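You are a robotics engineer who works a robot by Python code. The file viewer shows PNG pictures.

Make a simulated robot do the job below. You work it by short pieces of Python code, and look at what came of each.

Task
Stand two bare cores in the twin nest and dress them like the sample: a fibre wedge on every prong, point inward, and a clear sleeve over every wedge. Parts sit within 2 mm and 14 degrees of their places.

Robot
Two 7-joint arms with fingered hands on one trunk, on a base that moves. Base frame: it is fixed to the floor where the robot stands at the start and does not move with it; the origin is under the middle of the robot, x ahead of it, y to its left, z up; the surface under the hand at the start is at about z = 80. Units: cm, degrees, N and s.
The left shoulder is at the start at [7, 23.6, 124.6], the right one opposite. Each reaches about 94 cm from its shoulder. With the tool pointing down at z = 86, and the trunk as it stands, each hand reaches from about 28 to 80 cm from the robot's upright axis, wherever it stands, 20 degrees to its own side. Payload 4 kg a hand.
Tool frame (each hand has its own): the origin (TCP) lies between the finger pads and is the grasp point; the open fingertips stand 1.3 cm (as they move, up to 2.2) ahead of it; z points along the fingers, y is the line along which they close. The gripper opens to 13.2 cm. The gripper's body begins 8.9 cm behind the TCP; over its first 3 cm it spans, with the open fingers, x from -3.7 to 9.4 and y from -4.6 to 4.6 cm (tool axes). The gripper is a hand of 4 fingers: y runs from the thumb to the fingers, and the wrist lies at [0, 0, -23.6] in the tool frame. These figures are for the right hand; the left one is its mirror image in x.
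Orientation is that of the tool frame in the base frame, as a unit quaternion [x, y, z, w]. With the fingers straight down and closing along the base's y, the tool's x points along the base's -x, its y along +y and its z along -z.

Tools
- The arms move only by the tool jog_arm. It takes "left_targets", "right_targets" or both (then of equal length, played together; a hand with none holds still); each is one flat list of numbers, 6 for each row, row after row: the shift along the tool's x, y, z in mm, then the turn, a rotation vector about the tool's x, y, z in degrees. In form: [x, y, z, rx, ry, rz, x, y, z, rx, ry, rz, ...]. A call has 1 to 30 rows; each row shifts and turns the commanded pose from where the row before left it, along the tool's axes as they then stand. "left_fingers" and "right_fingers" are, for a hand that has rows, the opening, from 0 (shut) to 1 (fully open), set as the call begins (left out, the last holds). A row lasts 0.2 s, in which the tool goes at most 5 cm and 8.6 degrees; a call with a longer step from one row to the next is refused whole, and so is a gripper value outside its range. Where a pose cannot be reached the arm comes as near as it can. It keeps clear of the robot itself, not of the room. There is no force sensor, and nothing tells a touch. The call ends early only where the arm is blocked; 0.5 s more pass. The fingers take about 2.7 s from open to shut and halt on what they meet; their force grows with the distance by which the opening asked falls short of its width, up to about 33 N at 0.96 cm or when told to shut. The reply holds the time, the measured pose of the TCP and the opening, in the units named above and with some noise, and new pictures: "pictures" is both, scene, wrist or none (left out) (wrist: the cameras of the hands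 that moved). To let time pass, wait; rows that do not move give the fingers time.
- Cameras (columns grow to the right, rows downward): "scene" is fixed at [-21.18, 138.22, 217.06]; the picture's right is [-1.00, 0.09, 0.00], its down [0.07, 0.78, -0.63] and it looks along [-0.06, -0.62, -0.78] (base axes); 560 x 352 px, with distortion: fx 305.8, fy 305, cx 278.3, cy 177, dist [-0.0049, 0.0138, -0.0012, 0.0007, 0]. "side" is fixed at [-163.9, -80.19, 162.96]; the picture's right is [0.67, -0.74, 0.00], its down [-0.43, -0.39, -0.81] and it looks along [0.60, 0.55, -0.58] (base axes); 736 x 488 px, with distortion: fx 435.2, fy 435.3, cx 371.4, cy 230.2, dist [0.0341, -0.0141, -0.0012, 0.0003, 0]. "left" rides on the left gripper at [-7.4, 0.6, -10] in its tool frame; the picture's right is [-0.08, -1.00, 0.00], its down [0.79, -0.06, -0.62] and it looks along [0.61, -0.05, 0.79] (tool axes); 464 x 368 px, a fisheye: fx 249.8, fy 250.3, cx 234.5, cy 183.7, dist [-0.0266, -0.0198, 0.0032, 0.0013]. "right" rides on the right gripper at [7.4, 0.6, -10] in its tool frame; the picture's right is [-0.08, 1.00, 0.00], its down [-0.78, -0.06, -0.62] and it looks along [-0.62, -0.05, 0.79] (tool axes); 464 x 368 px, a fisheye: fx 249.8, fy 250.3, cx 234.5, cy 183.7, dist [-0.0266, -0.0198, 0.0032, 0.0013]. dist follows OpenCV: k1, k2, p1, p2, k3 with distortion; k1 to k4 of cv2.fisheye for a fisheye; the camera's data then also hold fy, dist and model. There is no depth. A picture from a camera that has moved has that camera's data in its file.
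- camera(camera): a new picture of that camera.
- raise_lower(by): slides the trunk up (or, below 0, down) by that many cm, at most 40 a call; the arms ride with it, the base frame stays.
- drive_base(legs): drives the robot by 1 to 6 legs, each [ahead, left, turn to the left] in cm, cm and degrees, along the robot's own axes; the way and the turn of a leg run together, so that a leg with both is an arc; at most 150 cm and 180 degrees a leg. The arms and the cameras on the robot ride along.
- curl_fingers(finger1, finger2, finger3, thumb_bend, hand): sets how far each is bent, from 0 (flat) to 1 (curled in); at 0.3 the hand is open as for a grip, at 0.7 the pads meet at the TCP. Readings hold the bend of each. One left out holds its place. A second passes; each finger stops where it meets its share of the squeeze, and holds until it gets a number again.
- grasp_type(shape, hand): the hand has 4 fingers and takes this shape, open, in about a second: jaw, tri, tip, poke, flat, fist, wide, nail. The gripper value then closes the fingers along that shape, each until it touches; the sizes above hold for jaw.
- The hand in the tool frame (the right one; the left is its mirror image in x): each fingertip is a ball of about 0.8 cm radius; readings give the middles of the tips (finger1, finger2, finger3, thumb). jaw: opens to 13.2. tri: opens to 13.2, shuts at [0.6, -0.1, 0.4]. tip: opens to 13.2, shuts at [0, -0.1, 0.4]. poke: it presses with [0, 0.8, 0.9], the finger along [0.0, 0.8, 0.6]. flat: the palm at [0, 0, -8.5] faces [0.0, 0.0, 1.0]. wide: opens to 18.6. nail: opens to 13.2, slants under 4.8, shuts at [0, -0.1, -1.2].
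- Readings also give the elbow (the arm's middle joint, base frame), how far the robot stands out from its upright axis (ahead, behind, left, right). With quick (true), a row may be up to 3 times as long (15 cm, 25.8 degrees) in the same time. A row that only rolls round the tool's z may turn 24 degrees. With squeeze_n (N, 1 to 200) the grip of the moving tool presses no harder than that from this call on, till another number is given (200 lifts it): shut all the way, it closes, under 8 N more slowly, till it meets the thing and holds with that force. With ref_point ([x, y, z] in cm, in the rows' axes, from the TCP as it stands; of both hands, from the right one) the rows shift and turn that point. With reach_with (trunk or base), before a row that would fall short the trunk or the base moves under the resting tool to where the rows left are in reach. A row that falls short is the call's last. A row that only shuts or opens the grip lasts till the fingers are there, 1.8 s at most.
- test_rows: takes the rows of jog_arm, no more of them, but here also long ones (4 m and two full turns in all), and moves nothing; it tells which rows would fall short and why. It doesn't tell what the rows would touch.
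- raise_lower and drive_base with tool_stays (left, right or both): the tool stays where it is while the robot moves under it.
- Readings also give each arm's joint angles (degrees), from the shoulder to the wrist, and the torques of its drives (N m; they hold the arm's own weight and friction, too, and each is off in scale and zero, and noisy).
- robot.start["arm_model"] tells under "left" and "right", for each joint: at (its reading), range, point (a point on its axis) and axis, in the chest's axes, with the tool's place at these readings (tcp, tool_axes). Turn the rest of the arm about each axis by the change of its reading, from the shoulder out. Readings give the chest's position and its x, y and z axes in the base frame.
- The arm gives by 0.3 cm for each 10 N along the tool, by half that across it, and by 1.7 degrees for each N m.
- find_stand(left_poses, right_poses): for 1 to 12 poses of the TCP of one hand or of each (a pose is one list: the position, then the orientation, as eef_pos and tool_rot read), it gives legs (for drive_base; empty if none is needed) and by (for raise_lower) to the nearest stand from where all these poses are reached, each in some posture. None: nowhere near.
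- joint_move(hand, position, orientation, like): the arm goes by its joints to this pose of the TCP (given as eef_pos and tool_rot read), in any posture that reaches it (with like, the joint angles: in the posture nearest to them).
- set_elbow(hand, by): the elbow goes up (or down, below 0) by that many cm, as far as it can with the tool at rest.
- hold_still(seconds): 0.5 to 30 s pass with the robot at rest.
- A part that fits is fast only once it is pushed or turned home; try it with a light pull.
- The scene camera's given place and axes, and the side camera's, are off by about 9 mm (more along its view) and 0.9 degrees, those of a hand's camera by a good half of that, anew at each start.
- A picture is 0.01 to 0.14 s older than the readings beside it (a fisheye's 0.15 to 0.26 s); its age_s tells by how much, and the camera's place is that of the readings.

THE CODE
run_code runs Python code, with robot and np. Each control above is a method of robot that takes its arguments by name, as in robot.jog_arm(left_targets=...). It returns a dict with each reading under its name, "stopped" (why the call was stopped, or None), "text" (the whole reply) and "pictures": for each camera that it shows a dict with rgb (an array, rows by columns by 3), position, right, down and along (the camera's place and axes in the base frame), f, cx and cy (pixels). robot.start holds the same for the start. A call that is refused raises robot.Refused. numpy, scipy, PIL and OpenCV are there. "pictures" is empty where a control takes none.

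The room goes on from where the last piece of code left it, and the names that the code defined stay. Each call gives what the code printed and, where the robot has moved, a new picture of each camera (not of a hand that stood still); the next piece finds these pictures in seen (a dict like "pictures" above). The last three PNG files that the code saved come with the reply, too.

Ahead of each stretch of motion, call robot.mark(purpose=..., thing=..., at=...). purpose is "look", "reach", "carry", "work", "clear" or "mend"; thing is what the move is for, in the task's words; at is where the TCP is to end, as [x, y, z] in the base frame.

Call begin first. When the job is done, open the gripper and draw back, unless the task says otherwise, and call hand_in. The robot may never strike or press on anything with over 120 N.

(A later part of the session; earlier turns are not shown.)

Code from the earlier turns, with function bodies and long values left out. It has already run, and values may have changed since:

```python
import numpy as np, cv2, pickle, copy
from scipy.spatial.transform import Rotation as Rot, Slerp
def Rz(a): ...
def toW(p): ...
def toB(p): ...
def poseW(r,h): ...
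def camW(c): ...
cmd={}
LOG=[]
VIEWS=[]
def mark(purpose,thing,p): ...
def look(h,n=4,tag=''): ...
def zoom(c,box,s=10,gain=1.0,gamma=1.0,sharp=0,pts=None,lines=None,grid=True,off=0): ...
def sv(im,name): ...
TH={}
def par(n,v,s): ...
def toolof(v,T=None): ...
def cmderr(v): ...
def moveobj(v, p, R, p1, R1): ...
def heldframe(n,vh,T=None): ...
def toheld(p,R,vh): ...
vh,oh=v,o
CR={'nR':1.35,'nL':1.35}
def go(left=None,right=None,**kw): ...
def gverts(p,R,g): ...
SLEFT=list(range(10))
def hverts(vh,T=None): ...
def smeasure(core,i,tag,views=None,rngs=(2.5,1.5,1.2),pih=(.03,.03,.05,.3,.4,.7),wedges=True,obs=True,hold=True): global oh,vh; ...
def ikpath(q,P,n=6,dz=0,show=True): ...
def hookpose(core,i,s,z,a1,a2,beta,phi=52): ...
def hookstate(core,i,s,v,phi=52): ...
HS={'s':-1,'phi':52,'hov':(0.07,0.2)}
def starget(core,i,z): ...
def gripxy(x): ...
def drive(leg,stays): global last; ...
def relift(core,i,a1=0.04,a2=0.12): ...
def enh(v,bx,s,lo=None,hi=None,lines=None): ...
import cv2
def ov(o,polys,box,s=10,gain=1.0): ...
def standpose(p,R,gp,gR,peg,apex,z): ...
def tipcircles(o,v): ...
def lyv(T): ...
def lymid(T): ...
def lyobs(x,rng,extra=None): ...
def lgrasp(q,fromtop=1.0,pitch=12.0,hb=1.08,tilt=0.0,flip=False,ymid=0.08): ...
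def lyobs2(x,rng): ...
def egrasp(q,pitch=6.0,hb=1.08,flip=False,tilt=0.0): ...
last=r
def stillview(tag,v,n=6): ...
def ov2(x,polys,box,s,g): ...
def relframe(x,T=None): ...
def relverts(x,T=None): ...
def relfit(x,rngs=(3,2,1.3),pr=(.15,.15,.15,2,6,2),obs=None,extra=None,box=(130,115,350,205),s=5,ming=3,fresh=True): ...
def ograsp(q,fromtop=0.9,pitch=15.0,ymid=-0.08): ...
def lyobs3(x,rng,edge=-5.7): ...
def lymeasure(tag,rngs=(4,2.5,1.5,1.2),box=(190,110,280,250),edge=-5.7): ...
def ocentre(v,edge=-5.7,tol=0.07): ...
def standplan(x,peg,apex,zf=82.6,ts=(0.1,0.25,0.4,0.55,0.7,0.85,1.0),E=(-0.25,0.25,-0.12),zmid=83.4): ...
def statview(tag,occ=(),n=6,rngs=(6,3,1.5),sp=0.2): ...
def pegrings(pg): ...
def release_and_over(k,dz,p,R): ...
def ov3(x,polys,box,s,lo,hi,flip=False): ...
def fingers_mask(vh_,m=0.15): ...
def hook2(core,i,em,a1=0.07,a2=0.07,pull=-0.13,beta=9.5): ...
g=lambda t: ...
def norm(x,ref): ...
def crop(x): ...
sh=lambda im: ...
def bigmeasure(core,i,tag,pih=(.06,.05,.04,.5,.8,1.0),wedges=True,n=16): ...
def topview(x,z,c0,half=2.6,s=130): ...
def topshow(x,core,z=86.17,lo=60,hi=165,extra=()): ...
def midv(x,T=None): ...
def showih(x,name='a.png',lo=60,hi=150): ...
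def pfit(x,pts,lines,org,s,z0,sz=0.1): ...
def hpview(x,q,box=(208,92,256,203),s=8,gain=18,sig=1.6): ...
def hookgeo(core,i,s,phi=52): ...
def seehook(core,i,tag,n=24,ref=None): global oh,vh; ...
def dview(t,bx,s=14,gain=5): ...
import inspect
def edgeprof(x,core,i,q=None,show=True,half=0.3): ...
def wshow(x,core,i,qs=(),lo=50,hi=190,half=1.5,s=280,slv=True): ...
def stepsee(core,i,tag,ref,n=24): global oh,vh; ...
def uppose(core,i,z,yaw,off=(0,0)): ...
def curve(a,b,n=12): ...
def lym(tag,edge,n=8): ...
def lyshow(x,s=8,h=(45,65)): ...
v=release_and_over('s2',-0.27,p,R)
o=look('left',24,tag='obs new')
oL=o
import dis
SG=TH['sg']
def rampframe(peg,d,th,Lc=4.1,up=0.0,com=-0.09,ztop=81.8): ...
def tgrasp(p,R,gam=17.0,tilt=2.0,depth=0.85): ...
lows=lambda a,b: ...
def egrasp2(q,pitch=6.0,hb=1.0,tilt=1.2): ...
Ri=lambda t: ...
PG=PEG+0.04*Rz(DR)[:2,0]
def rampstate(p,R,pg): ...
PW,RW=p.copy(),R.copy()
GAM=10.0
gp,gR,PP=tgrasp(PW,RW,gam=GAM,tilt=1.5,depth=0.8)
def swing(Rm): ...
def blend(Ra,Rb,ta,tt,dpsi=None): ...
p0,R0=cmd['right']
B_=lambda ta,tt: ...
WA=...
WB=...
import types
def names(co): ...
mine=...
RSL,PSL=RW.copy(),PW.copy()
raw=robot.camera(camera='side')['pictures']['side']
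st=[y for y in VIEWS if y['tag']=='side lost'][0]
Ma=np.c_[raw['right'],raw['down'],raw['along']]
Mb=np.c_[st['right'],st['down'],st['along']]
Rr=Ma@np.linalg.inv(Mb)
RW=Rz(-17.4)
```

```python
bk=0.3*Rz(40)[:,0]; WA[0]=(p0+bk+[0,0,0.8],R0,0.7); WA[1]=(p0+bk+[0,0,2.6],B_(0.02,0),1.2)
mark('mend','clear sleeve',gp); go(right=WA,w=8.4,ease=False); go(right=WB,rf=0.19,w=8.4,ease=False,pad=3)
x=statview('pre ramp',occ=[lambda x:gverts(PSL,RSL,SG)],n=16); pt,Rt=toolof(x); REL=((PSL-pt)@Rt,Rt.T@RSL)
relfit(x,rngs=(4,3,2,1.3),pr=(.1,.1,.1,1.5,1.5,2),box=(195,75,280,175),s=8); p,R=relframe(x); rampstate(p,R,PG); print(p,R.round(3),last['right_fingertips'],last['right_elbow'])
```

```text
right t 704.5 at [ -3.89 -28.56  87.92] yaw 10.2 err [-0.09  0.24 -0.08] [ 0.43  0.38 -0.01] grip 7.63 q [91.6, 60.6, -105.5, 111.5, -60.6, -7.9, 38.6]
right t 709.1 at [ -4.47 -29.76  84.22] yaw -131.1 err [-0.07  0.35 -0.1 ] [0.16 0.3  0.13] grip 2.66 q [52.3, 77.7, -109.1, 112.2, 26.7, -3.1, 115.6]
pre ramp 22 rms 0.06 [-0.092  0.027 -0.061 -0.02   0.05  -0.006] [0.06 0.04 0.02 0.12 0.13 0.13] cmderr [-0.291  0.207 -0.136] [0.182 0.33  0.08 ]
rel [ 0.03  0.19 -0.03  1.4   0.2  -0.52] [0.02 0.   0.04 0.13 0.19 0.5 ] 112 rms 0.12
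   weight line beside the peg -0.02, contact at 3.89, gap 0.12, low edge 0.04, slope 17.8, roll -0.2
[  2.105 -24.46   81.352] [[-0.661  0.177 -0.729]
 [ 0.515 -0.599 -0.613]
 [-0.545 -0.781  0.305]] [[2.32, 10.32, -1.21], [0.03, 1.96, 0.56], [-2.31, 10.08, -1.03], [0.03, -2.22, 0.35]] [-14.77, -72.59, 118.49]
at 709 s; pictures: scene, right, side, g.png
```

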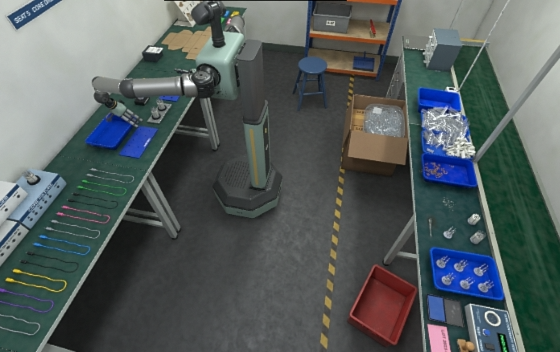

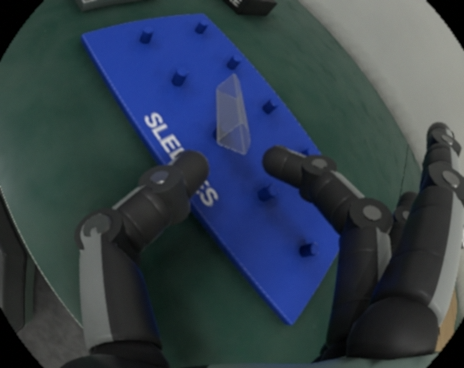

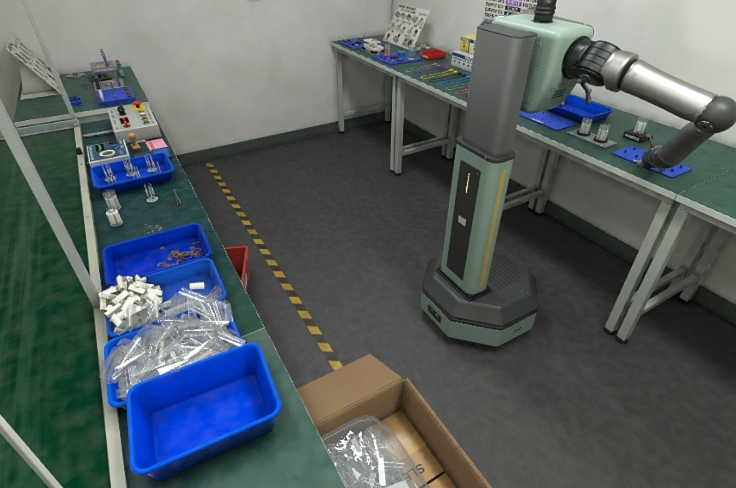

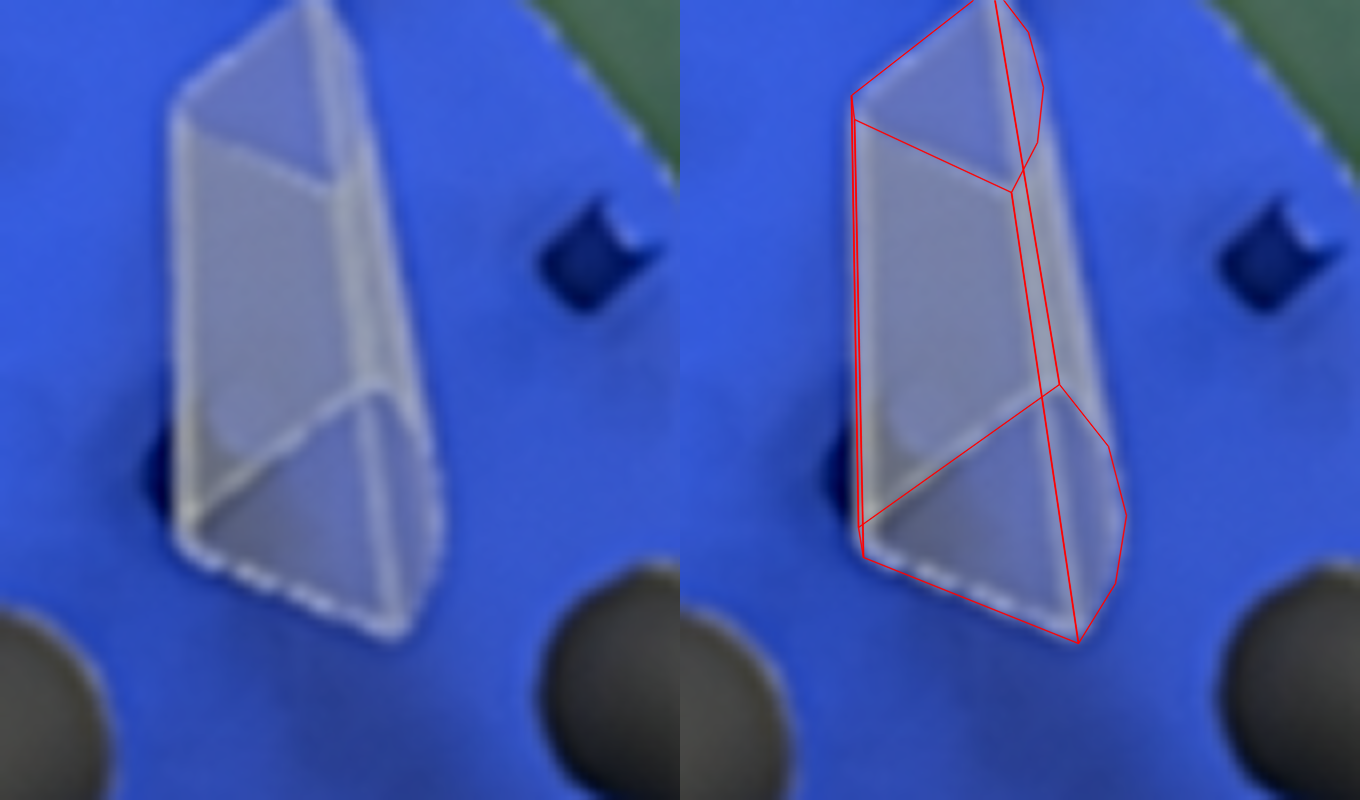

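```python
PSL,RSL=relframe(x); gp,gR,PP=tgrasp(PSL,RSL,gam=GAM,tilt=1.5,depth=0.85); a,b=moveobj(x,*toolof(x),gp,gR); print(a-cmd['right'][0],lows(gp,gR).round(2)[:4]); tq0=last['right_joint torques']
mark('mend','clear sleeve',gp); go(right=[(a+1.5*RSL[:,2]+[0,0,0.05],b,0.7),(a+0.6*RSL[:,2],b,0.5),(a,b,0.3)],ease=False,pad=2)
def rampmeasure(tag):
    global REL
    x=statview(tag,occ=[lambda x:gverts(PSL,RSL,SG)],n=16); pt,Rt=toolof(x); REL=((PSL-pt)@Rt,Rt.T@RSL)
    relfit(x,rngs=(4,3,2,1.3),pr=(.1,.1,.08,0.5,0.5,0.8),box=(195,85,280,205),s=7); V=(relverts(x)-pt)@Rt; f=lambda a,b:a+(b-a)*(0.42-a[2])/(b[2]-a[2])
    ap=f(V[:2].mean(0),V[7:9].mean(0)); rd=f(V[4],V[11]); print('   in the pinch: point',ap[:2].round(3),'ridge',rd[:2].round(3),'rim z %.2f'%V[7:].mean(0)[2],last['right_fingertips'],last['right_joint torques']); return x,ap,rd
x,ap,rd=rampmeasure('at ramp'); print(tq0)
```

```text
[ 2.219  1.618 -0.866] [81.13 80.85 80.96 83.48]
right t 710.8 at [ -2.17 -28.11  83.37] yaw -129.2 err [ 0.    0.39 -0.08] [0.3  0.17 0.42] grip 2.66 q [52.7, 74.2, -106.4, 109.7, 23.5, -3.8, 116.4]
at ramp 19 rms 0.07 [-0.006  0.035  0.033  0.02   0.003 -0.011] [0.14 0.11 0.1  0.12 0.13 0.13] cmderr [-0.119  0.398 -0.188] [0.297 0.171 0.221]
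rel [-0.02  0.    0.12  0.01  0.04 -0.08] [0.01 0.   0.02 0.1  0.16 0.41] 145 rms 0.21
   in the pinch: point [-0.066 -0.959] ridge [-0.073  0.862] rim z -0.54 [[2.32, 10.32, -1.21], [0.03, 1.96, 0.56], [-2.31, 10.08, -1.03], [0.03, -2.22, 0.35]] [15.09, 7.36, 6.68, 3.42, 2.41, 0.47, 0.02]
[13.88, 7.01, 6.43, 3.02, 2.26, 0.44, 0.05]
at 711 s; pictures: scene, right, side, g.png
```

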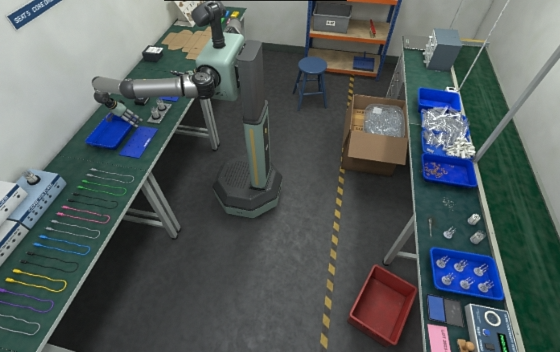

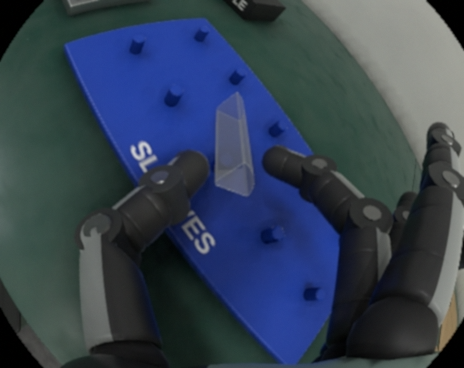

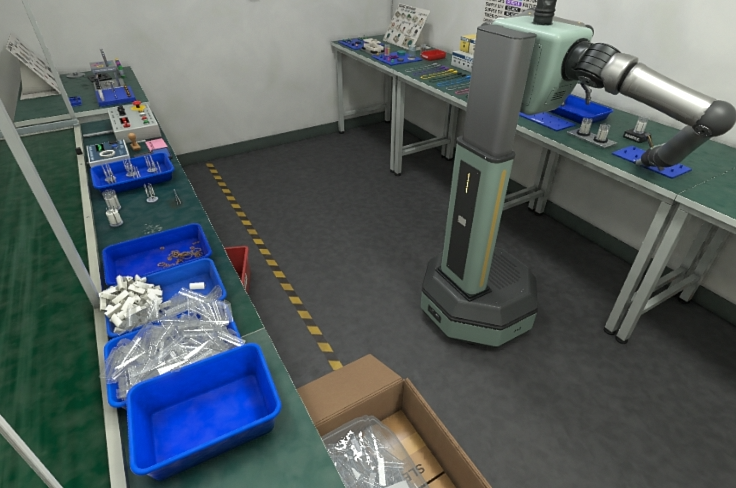

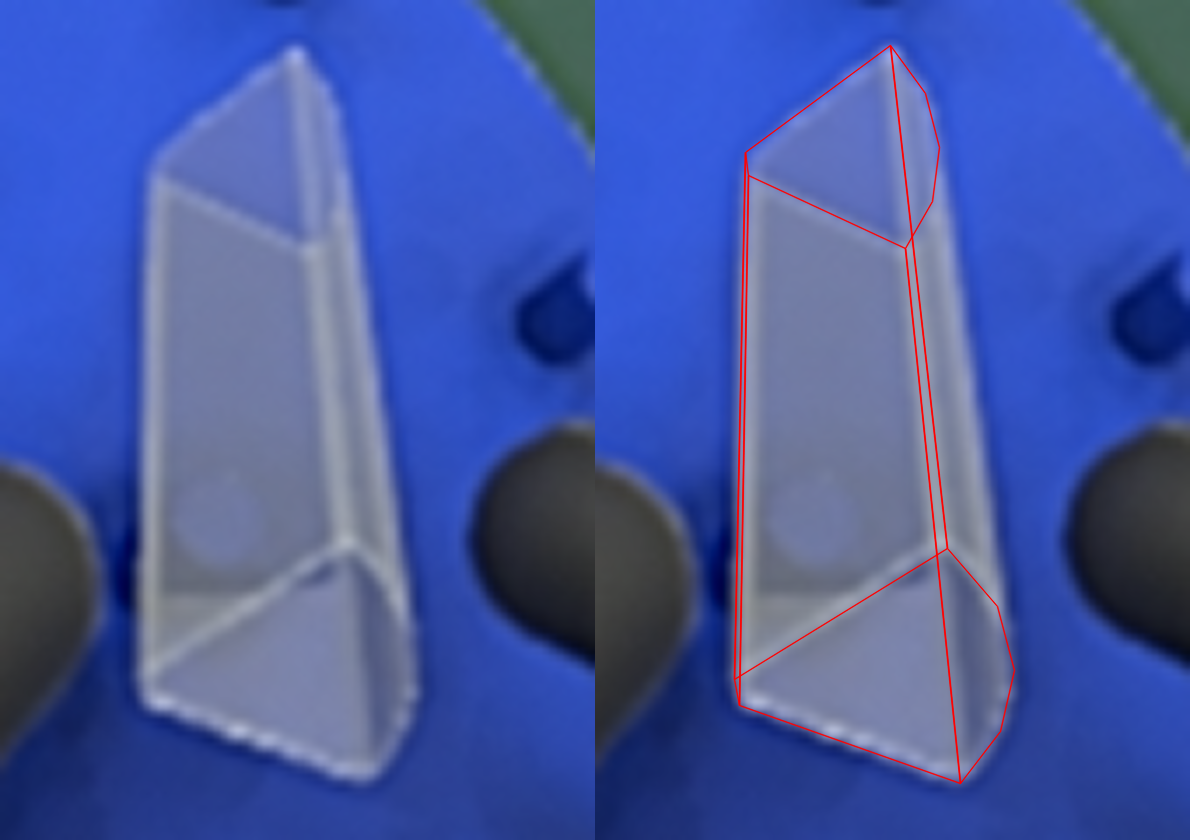

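```python
PSL,RSL=relframe(x); pt,Rt=toolof(x); p0,R0=cmd['right']; go(right=[(p0+Rt@np.array([-0.075,-0.10,0.0]),R0,0.3)],ease=False,pad=2)
x,ap,rd=rampmeasure('at ramp b')
```

```text
right t 711.5 at [ -2.17 -28.18  83.37] yaw -129.2 err [0.07 0.31 0.02] [0.3  0.17 0.42] grip 2.66 q [52.6, 74.1, -106.4, 109.6, 23.6, -3.8, 116.3]
at ramp b 19 rms 0.06 [ 0.068 -0.041  0.052  0.009 -0.012 -0.011] [0.14 0.11 0.1  0.12 0.13 0.13] cmderr [-0.091  0.385 -0.151] [0.293 0.172 0.232]
rel [-0.01  0.    0.01 -0.13  0.1  -0.21] [0.01 0.   0.02 0.1  0.16 0.4 ] 145 rms 0.20
   in the pinch: point [-0.022 -0.904] ridge [-0.022  0.917] rim z -0.53 [[2.32, 10.32, -1.21], [0.03, 1.96, 0.56], [-2.31, 10.08, -1.03], [0.03, -2.22, 0.35]] [14.3, 6.57, 6.77, 3.17, 2.35, 0.48, 0.03]
at 712 s; pictures: scene, side, g.png
```

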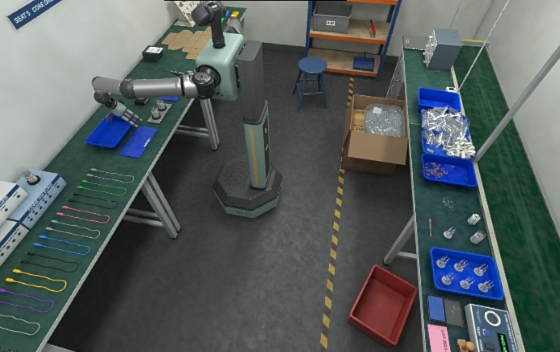

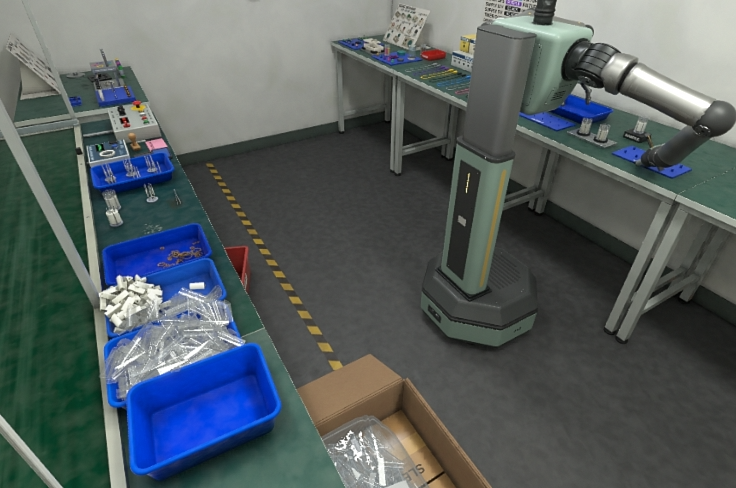

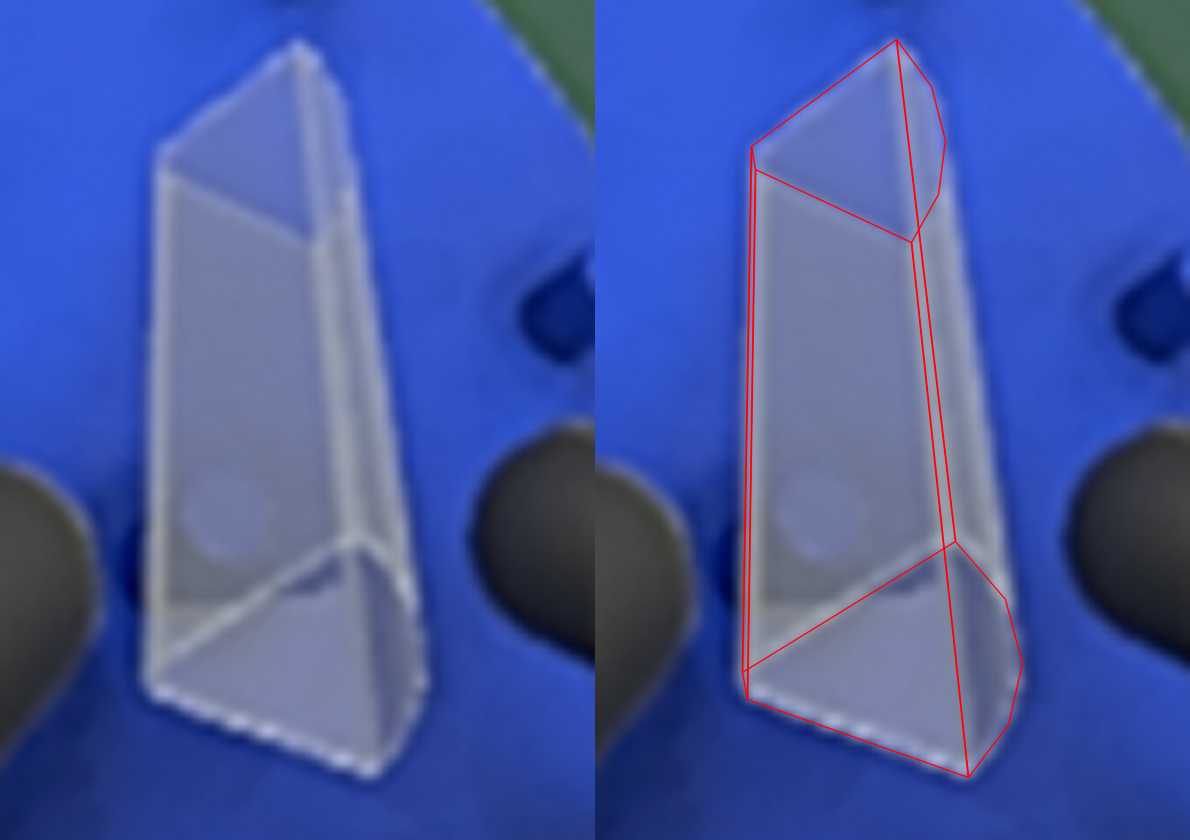

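```python
PSL,RSL=relframe(x); mark('mend','clear sleeve',cmd['right'][0])
go(right=[cmd['right']],rf=0.0,squeeze_n=2,pad=3); print(last['right_grip_width'],last['right_fingertips'])
xg=stillview('grip ramp',x,n=16); pt,Rt=toolof(xg); REL=((PSL-pt)@Rt+[0,0.06,0],Rt.T@RSL)
relfit(xg,rngs=(4,3,2,1.3),pr=(.1,.15,.08,2,2,3),box=(195,85,280,205),s=7)
def pinchshow(x):
    pt,Rt=toolof(x); V=(relverts(x)-pt)@Rt; f=lambda a,b:a+(b-a)*(0.42-a[2])/(b[2]-a[2])
    print('   in the pinch: point',f(V[:2].mean(0),V[7:9].mean(0))[:2].round(3),'ridge',f(V[4],V[11])[:2].round(3),'rim z %.2f'%V[7:].mean(0)[2],'foot',V[:7].mean(0).round(2))
pinchshow(xg); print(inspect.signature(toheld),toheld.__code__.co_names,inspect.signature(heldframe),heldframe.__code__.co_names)
```

```text
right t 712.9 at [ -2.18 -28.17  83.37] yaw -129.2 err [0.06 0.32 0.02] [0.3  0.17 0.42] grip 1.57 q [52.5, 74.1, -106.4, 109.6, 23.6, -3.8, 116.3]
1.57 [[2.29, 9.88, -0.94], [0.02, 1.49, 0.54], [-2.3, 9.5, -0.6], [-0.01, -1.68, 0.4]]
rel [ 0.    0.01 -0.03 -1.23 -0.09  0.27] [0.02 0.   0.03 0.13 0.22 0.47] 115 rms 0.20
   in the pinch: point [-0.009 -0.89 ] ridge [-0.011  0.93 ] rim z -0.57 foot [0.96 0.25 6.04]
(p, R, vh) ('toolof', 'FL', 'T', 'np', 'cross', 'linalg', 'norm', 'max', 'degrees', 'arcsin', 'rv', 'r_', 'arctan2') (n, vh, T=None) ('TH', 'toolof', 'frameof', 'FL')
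at 713 s; pictures: scene, right, side, g.png
```

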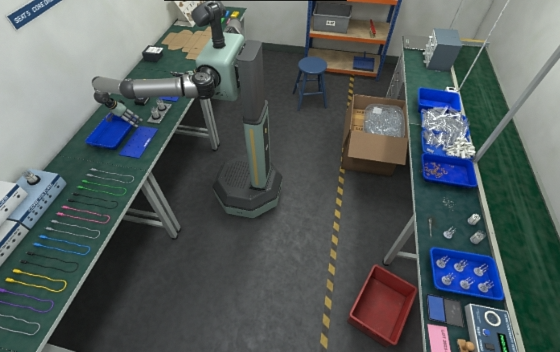

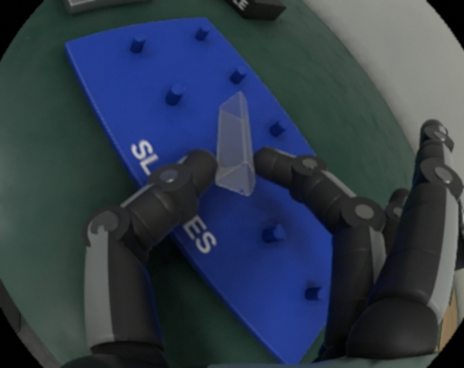

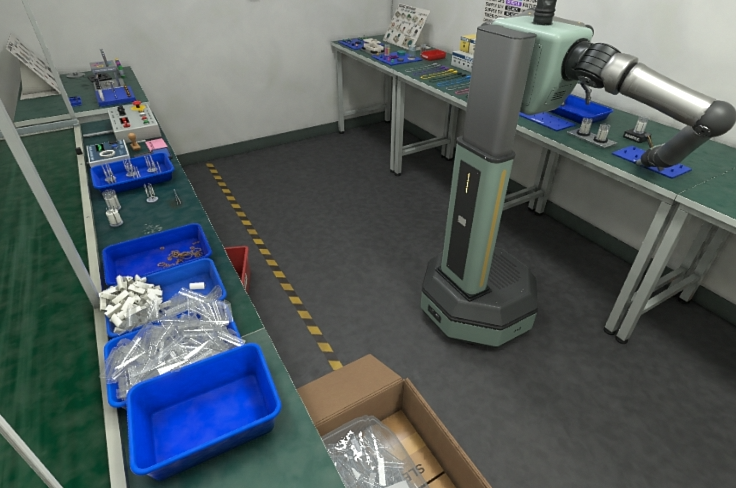

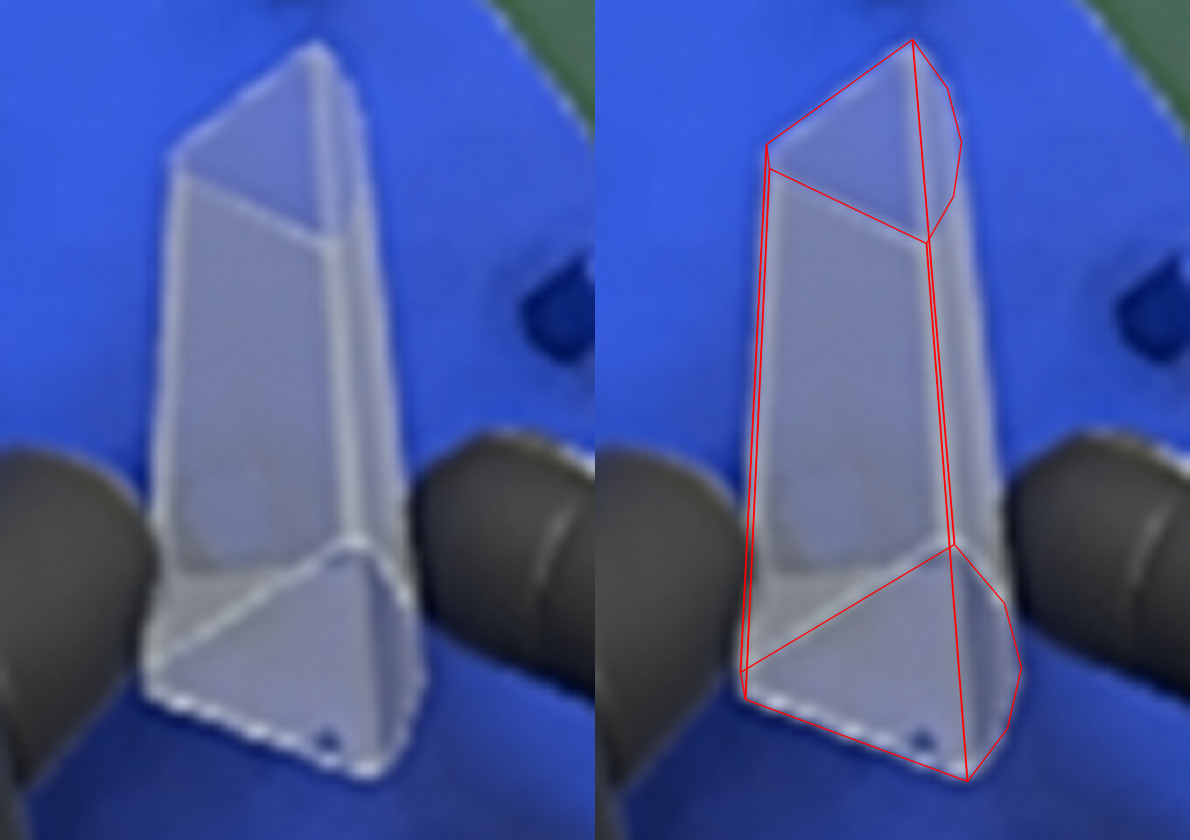

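```python
p,R=relframe(xg); par('ih',np.array(toheld(p,R,xg),float),[.03,.03,.04,.3,.4,.6]); print(TH['ih'],np.abs(hverts(xg)-relverts(xg)).max()); vg=xg
HS.update(s=-1,yaw=-1.0,phi=50,hov=(-0.23,0.40)); EL=np.array([-0.27,0.29,0.03])
def toolfor(foot,Rs,E): a,b=moveobj(xg,p,R,np.array(foot,float),Rs); return a+cmderr(xg)[0]-E,b
p0,R0=cmd['right']; tp,tR=toolfor(*starget('nL',0,88.95),EL); print(swing(R0),swing(tR),tp)
pi_=(p-toolof(xg)[0])@toolof(xg)[1]
def wp(foot,t,ta=None): b=blend(R0,tR,t if ta is None else ta,t); return np.array(foot,float)-b@pi_-np.array([-0.15,0.35,-0.1]),b
WA=[(p0+[0,0,0.7],R0,0.4),(*wp((2.1,-24.2,82.9),0.06),0.7),(*wp((2.2,-23.6,83.5),0.3),1.0),(*wp((2.3,-22.6,83.9),0.6),1.0),(*wp((2.4,-21.2,84.4),0.88,0.8),1.0)]
WB=[(*wp((2.6,-18.0,86.3),0.97,0.88),1.4),(*wp((2.8,-13.0,88.8),1.0,0.94),1.8),(*wp((2.7,-7.0,89.6),1,0.98),2.0),(*wp((2.1,1.0,89.6),1),2.0),(tp+[0.15,-1.0,0.4],tR,1.4),(tp,tR,0.7)]
for a,b,_ in WA+WB: V=gverts(a+b@pi_+[-0.15,0.35,-0.1],b@R0.T@R,SG); print(a.round(1),'foot low %.1f'%V[:,2].min(),'hand low %.1f'%lows(a,b).min())
def longtest(P_):
    rows=[]; pc,Rc=cmd['right']
    for a,b,*_ in P_: rows+=list((a-pc)@Rc*10)+list(Rot.from_matrix(Rc.T@b).as_rotvec(degrees=True)); pc,Rc=a,b
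    return robot.test_rows(right_targets=[float(v_) for v_ in rows])['text'][:700]
more=[toolfor(*hookpose('nL',0,-1,z_,0,0,be,50),EL) for z_,be in((-0.3,9.5),(-0.5,0),(-2,0))]
print(longtest(WA+WB+more)); q=ikpath(np.array(last['right_joint angles']),[cmd['right']]+[(a,b) for a,b,*_ in WA+WB+more])
```

```text
[ -0.96    0.046  -6.039  -0.147   9.797 -90.051] 1.7763568394002505e-14
(array([ 34.762, -55.231,   0.   ]), np.float64(-109.60749404996419)) (array([-5.283,  3.395,  0.   ]), np.float64(-58.00829093752153)) [ 2.604  4.874 94.975]
[ -2.2 -28.5  84. ] foot low 81.5 hand low 81.6
[ -2.2 -28.1  85.3] foot low 82.3 hand low 82.8
[ -1.2 -27.   87.5] foot low 82.9 hand low 85.2
[  0.6 -25.   89.4] foot low 83.5 hand low 87.5
[  2.5 -22.4  90.6] foot low 84.3 hand low 89.2
[  3.3 -18.8  92.5] foot low 86.1 hand low 91.1
[  3.7 -13.7  95. ] foot low 88.6 hand low 93.5
[ 3.7 -7.6 95.8] foot low 89.4 hand low 94.3
[ 3.1  0.4 95.8] foot low 89.4 hand low 94.2
[ 2.8  3.9 95.4] foot low 89.0 hand low 93.9
[ 2.6  4.9 95. ] foot low 88.6 hand low 93.5
every row is in reach
right fingertips at the last pose, as now bent (base frame): [[54.6, -20.5, 90.9], [47.1, -25.0, 89.9], [55.3, -25.0, 91.4], [44.0, -25.8, 89.9]]
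     [ 10.  73. -53. 111.   9.  -2. 109.] 0.0
     [ 11.  74. -51. 114.   1.  -8. 109.] 0.0
     [ 29.  71. -48. 118. -35. -21. 113.] 0.0
     [ 87.  56. -98. 109. -59. -14. 127.] 0.0
     [ 105.   31. -121.   90.  -66.   10.  126.] 0.0
     [ 109.   18. -127.   81.  -67.   22.  124.] 0.0
     [ 112.    8. -129.   75.  -67.   30.  124.] 0.0
     [ 112.    0. -129.   70.  -67.   34.  126.] 0.0
     [ 110.  -12. -130.   60.  -67.   40.  128.] 0.0
     [ 109.  -18. -133.   54.  -66.   44.  129.] 0.0
     [ 109.  -20. -133.   53.  -65.   45.  130.] 0.0
     [ 105.  -19. -131.   52.  -67.   40.  129.] 0.0
     [ 105.  -16. -123.   64.  -69.   22.  137.] 0.0
     [ 103.  -16. -123.   63.  -70.   20.  136.] 0.0
at 713 s; pictures: scene, side
```

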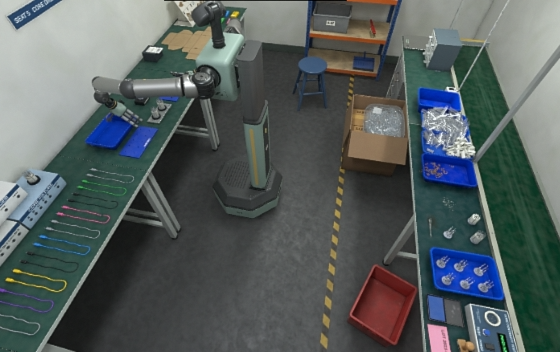

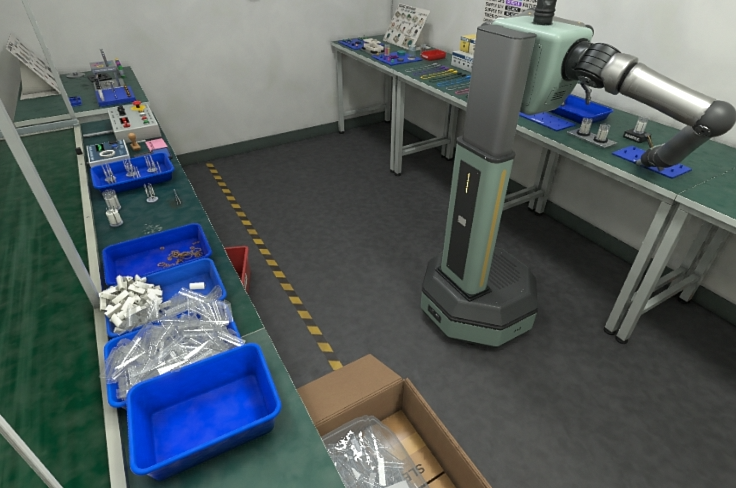

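```python
HELD=True; mark('carry','clear sleeve',tp-[0,0,4.6]); go(right=WA,w=4.5,pad=2); print(last['right_grip_width'],last['right_fingertips']); assert last['right_grip_width']>0.9
xu=statview('upright',occ=[relverts],n=16); relfit(xu,rngs=(3,2,1.3),pr=(.06,.06,.05,1,2,2),box=(195,85,280,205),s=7,fresh=False); pinchshow(xu)
```

```text
right t 718.4 at [  2.43 -22.14  90.32] yaw -68.2 err [-0.05  0.27 -0.23] [0.44 0.1  0.12] grip 1.54 q [96.7, 34.1, -107.1, 89.0, -74.6, 2.6, 122.6]
1.54 [[2.29, 9.88, -0.94], [0.02, 1.49, 0.54], [-2.3, 9.5, -0.6], [0.01, -1.72, 0.35]]
upright 30 rms 0.09 [-0.157 -0.086  0.151  0.011  0.03   0.034] [0.03 0.02 0.02 0.09 0.14 0.07] cmderr [-0.155  0.196 -0.158] [0.343 0.054 0.098]
rel [ 0.07 -0.05 -0.08  1.03 -0.53 -0.6 ] [0.02 0.   0.03 0.13 0.19 0.45] 116 rms 0.17
   in the pinch: point [ 0.077 -0.848] ridge [0.09  0.974] rim z -0.61 foot [1.   0.06 6.  ]
at 719 s; pictures: scene, right, side, g.png
```

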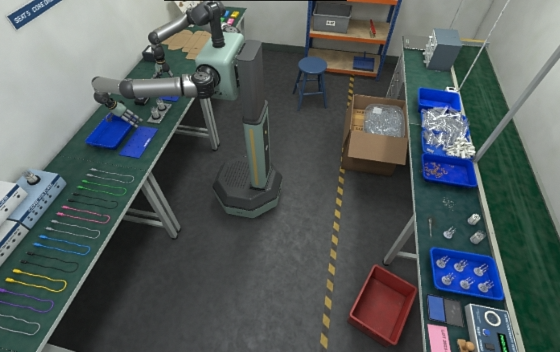

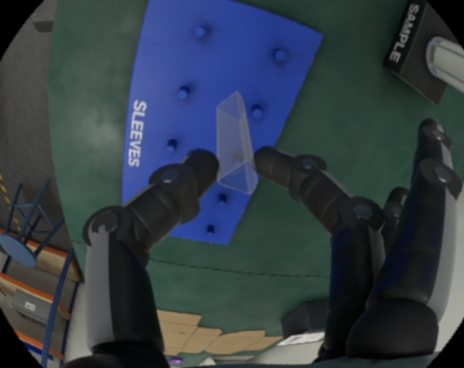

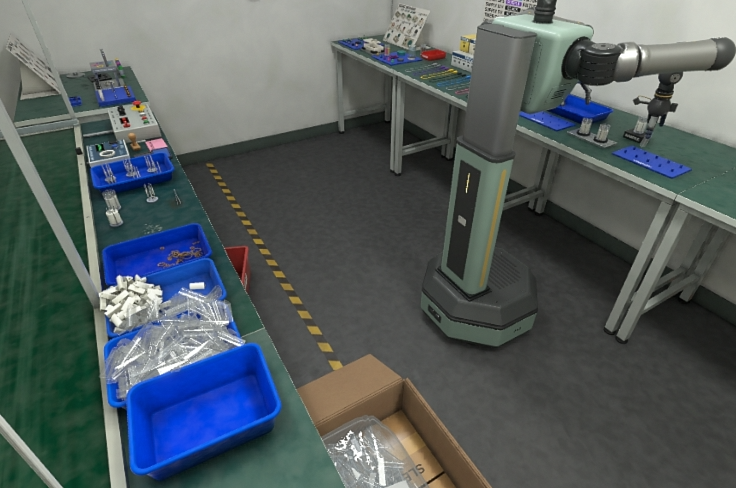

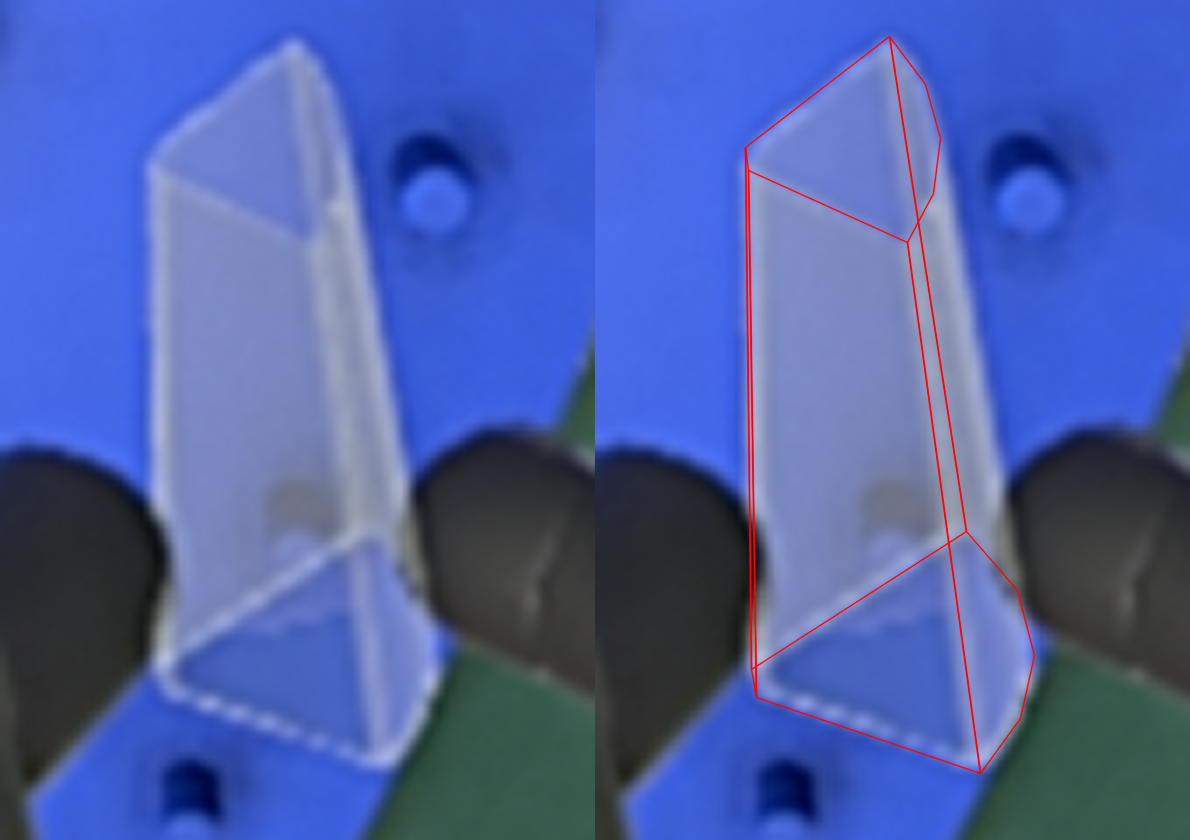

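```python
k1=TH['rel'].copy(); robot.hold_still(seconds=2.0); x2=stillview('upright 2',xu,n=16); relfit(x2,rngs=(2,1.3),pr=(.06,.06,.05,1,2,2),box=(195,85,280,205),s=7,fresh=False); pinchshow(x2); print(TH['rel']-k1)
m=lambda y:y['rgbf'][85:205,195:280].astype(np.float32)/y['rgbf'][85:205,195:280].mean()
sv(np.clip(128+600*cv2.resize(m(x2)-m(xu),None,fx=7,fy=7,interpolation=cv2.INTER_CUBIC),0,255).astype(np.uint8),'a.png')
```

```text
rel [ 0.08 -0.05 -0.1   1.09 -0.65 -0.48] [0.02 0.   0.03 0.13 0.19 0.45] 116 rms 0.17
   in the pinch: point [ 0.1   -0.846] ridge [0.109 0.975] rim z -0.64 foot [1.01 0.06 5.98]
[ 0.013  0.001 -0.021  0.062 -0.127  0.123]
at 721 s; pictures: scene, side, g.png, a.png
```

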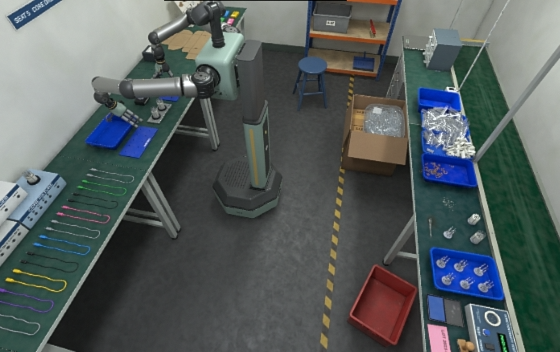

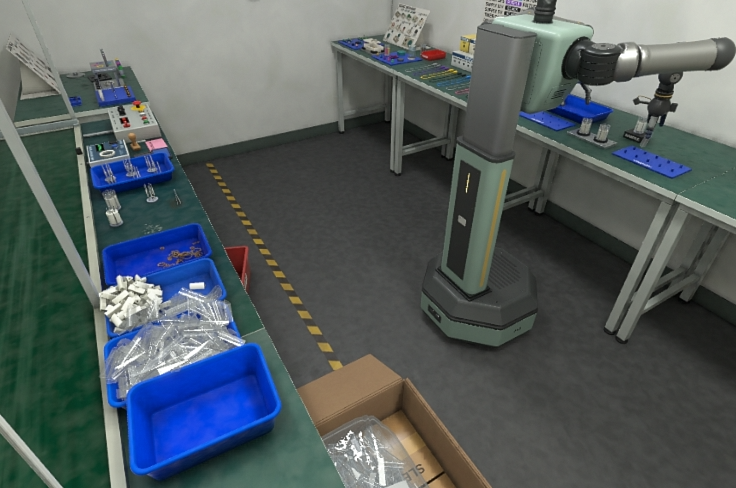

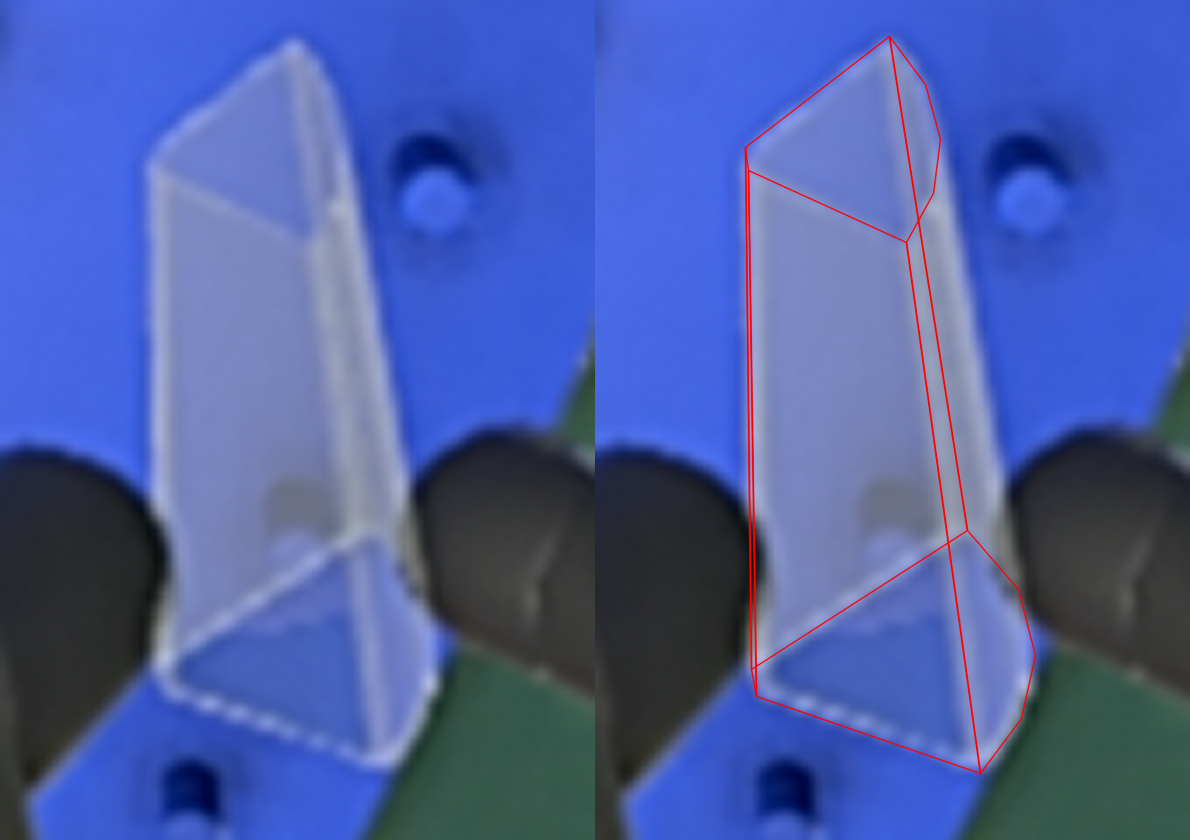

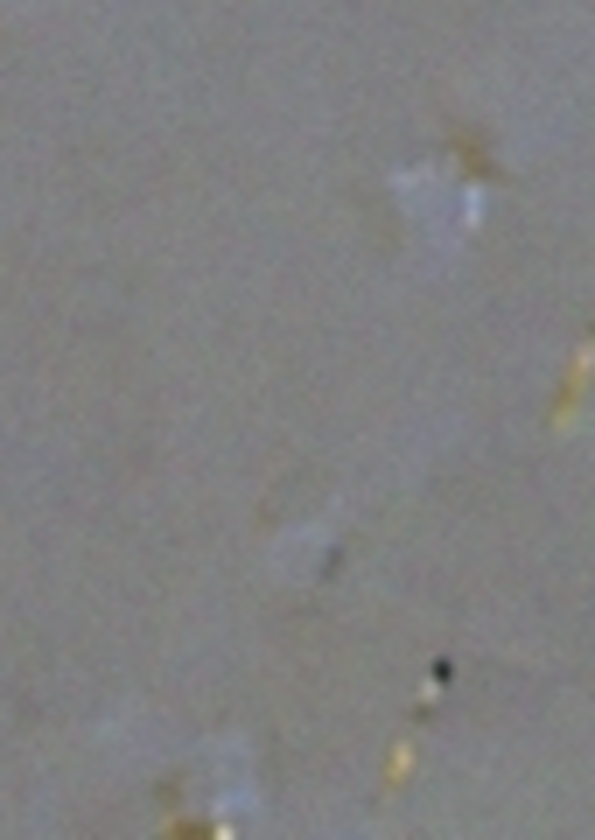

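```python
TH['rel'][:]=k1+[-0.015,0,0.02,0,0.1,0]; p,R=relframe(x2); par('ih',np.array(toheld(p,R,x2),float),[.03,.03,.04,.3,.4,.6]); xg=x2; print(TH['ih'])
tp,tR=toolfor(*starget('nL',0,88.95),EL); WB[-2]=(tp+[0.15,-1.0,0.4],tR,1.3); WB[-1]=(tp,tR,0.7)
r=go(right=WB,test=True); t=(r['text'] if isinstance(r,dict) else r); assert 'every row is in reach' in t,t
mark('carry','clear sleeve',tp-[0,0,4.6]); go(right=WB,w=4.5,pad=2); assert last['right_grip_width']>0.9
v=look('right',24,tag='hover s nL0'); o=look('left',24,tag='obs hover s nL0'); CR['nL']=2.05; SLEFT[:]=[]
r=smeasure('nL',0,'hover s nL0',views=(v,o),pih=(.04,.04,.05,.5,.5,1.0)); gripxy(vh); hookstate('nL',0,HS['s'],vh,HS['phi'])
sv(topshow(vh,'nL',extra=[hverts(vh)[:7]]),'a.png')
```

```text
[ -0.992  -0.145  -6.011  -2.528   9.443 -89.379]
right t 725.8 at [ 2.53  5.03 95.07] yaw -58.7 err [-0.05  0.25  0.12] [0.1  0.16 0.52] grip 0.01 q [106.7, -15.3, -122.6, 54.7, -73.1, 34.5, 127.2]
Traceback (most recent call last):
  File "code381", line 4, in <module>
    mark('carry','clear sleeve',tp-[0,0,4.6]); go(right=WB,w=4.5,pad=2); assert last['right_grip_width']>0.9
                                                                                ^^^^^^^^^^^^^^^^^^^^^^^^^^^^
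AssertionError
at 726 s; pictures: scene, right, side
```

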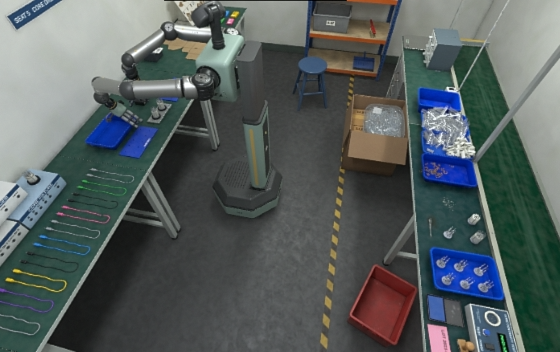

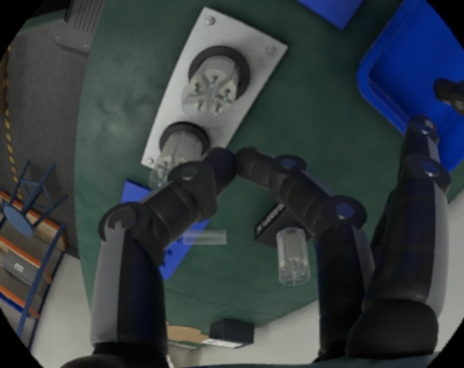

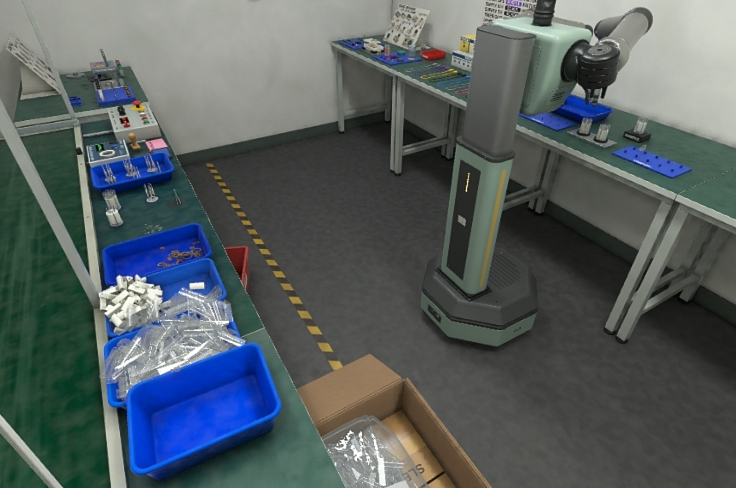

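```python
HELD=False
o=look('left',32,tag='obs lost2'); v=look('right',24,tag='lost2'); sd2=look('side',24,tag='side lost2')
print(last['text'][:60],[ (e['clock'],e['right_grip_width'],e['chest position']) for e in LOG[-4:]])
def dimg(a,b,bx,s=9,g=500):
    m=lambda y:y['rgbf'][bx[1]:bx[3],bx[0]:bx[2]].astype(np.float32)/y['rgbf'][20:140,100:400].mean()
    return np.clip(128+g*0.25*cv2.resize(m(a)-m(b),None,fx=s,fy=s,interpolation=cv2.INTER_CUBIC),0,255).astype(np.uint8)
bx=(185,160,335,275); sv(np.hstack([zoom(o,bx,6,gain=1.1,sharp=1,grid=False),dimg(o,oL,bx,6)])[::-1,::-1],'a.png')
sv(zoom(sd2,(570,105,700,185),11,gain=1.2,sharp=1),'b.png'); sv(zoom(v,(150,200,260,275),11,gain=1.4,sharp=1),'c.png')
```

```text
clock: 725.8
left_eef_pos: [56.45, -14.66, 90.31]
left_tool_ [(711.5, 2.66, [-10.63, -14.3, 125.0]), (712.9, 1.57, [-10.63, -14.3, 125.0]), (718.4, 1.54, [-10.42, -14.11, 125.56]), (725.8, 0.01, [-10.37, -13.96, 124.69])]
at 726 s; pictures: a.png, b.png, c.png
```

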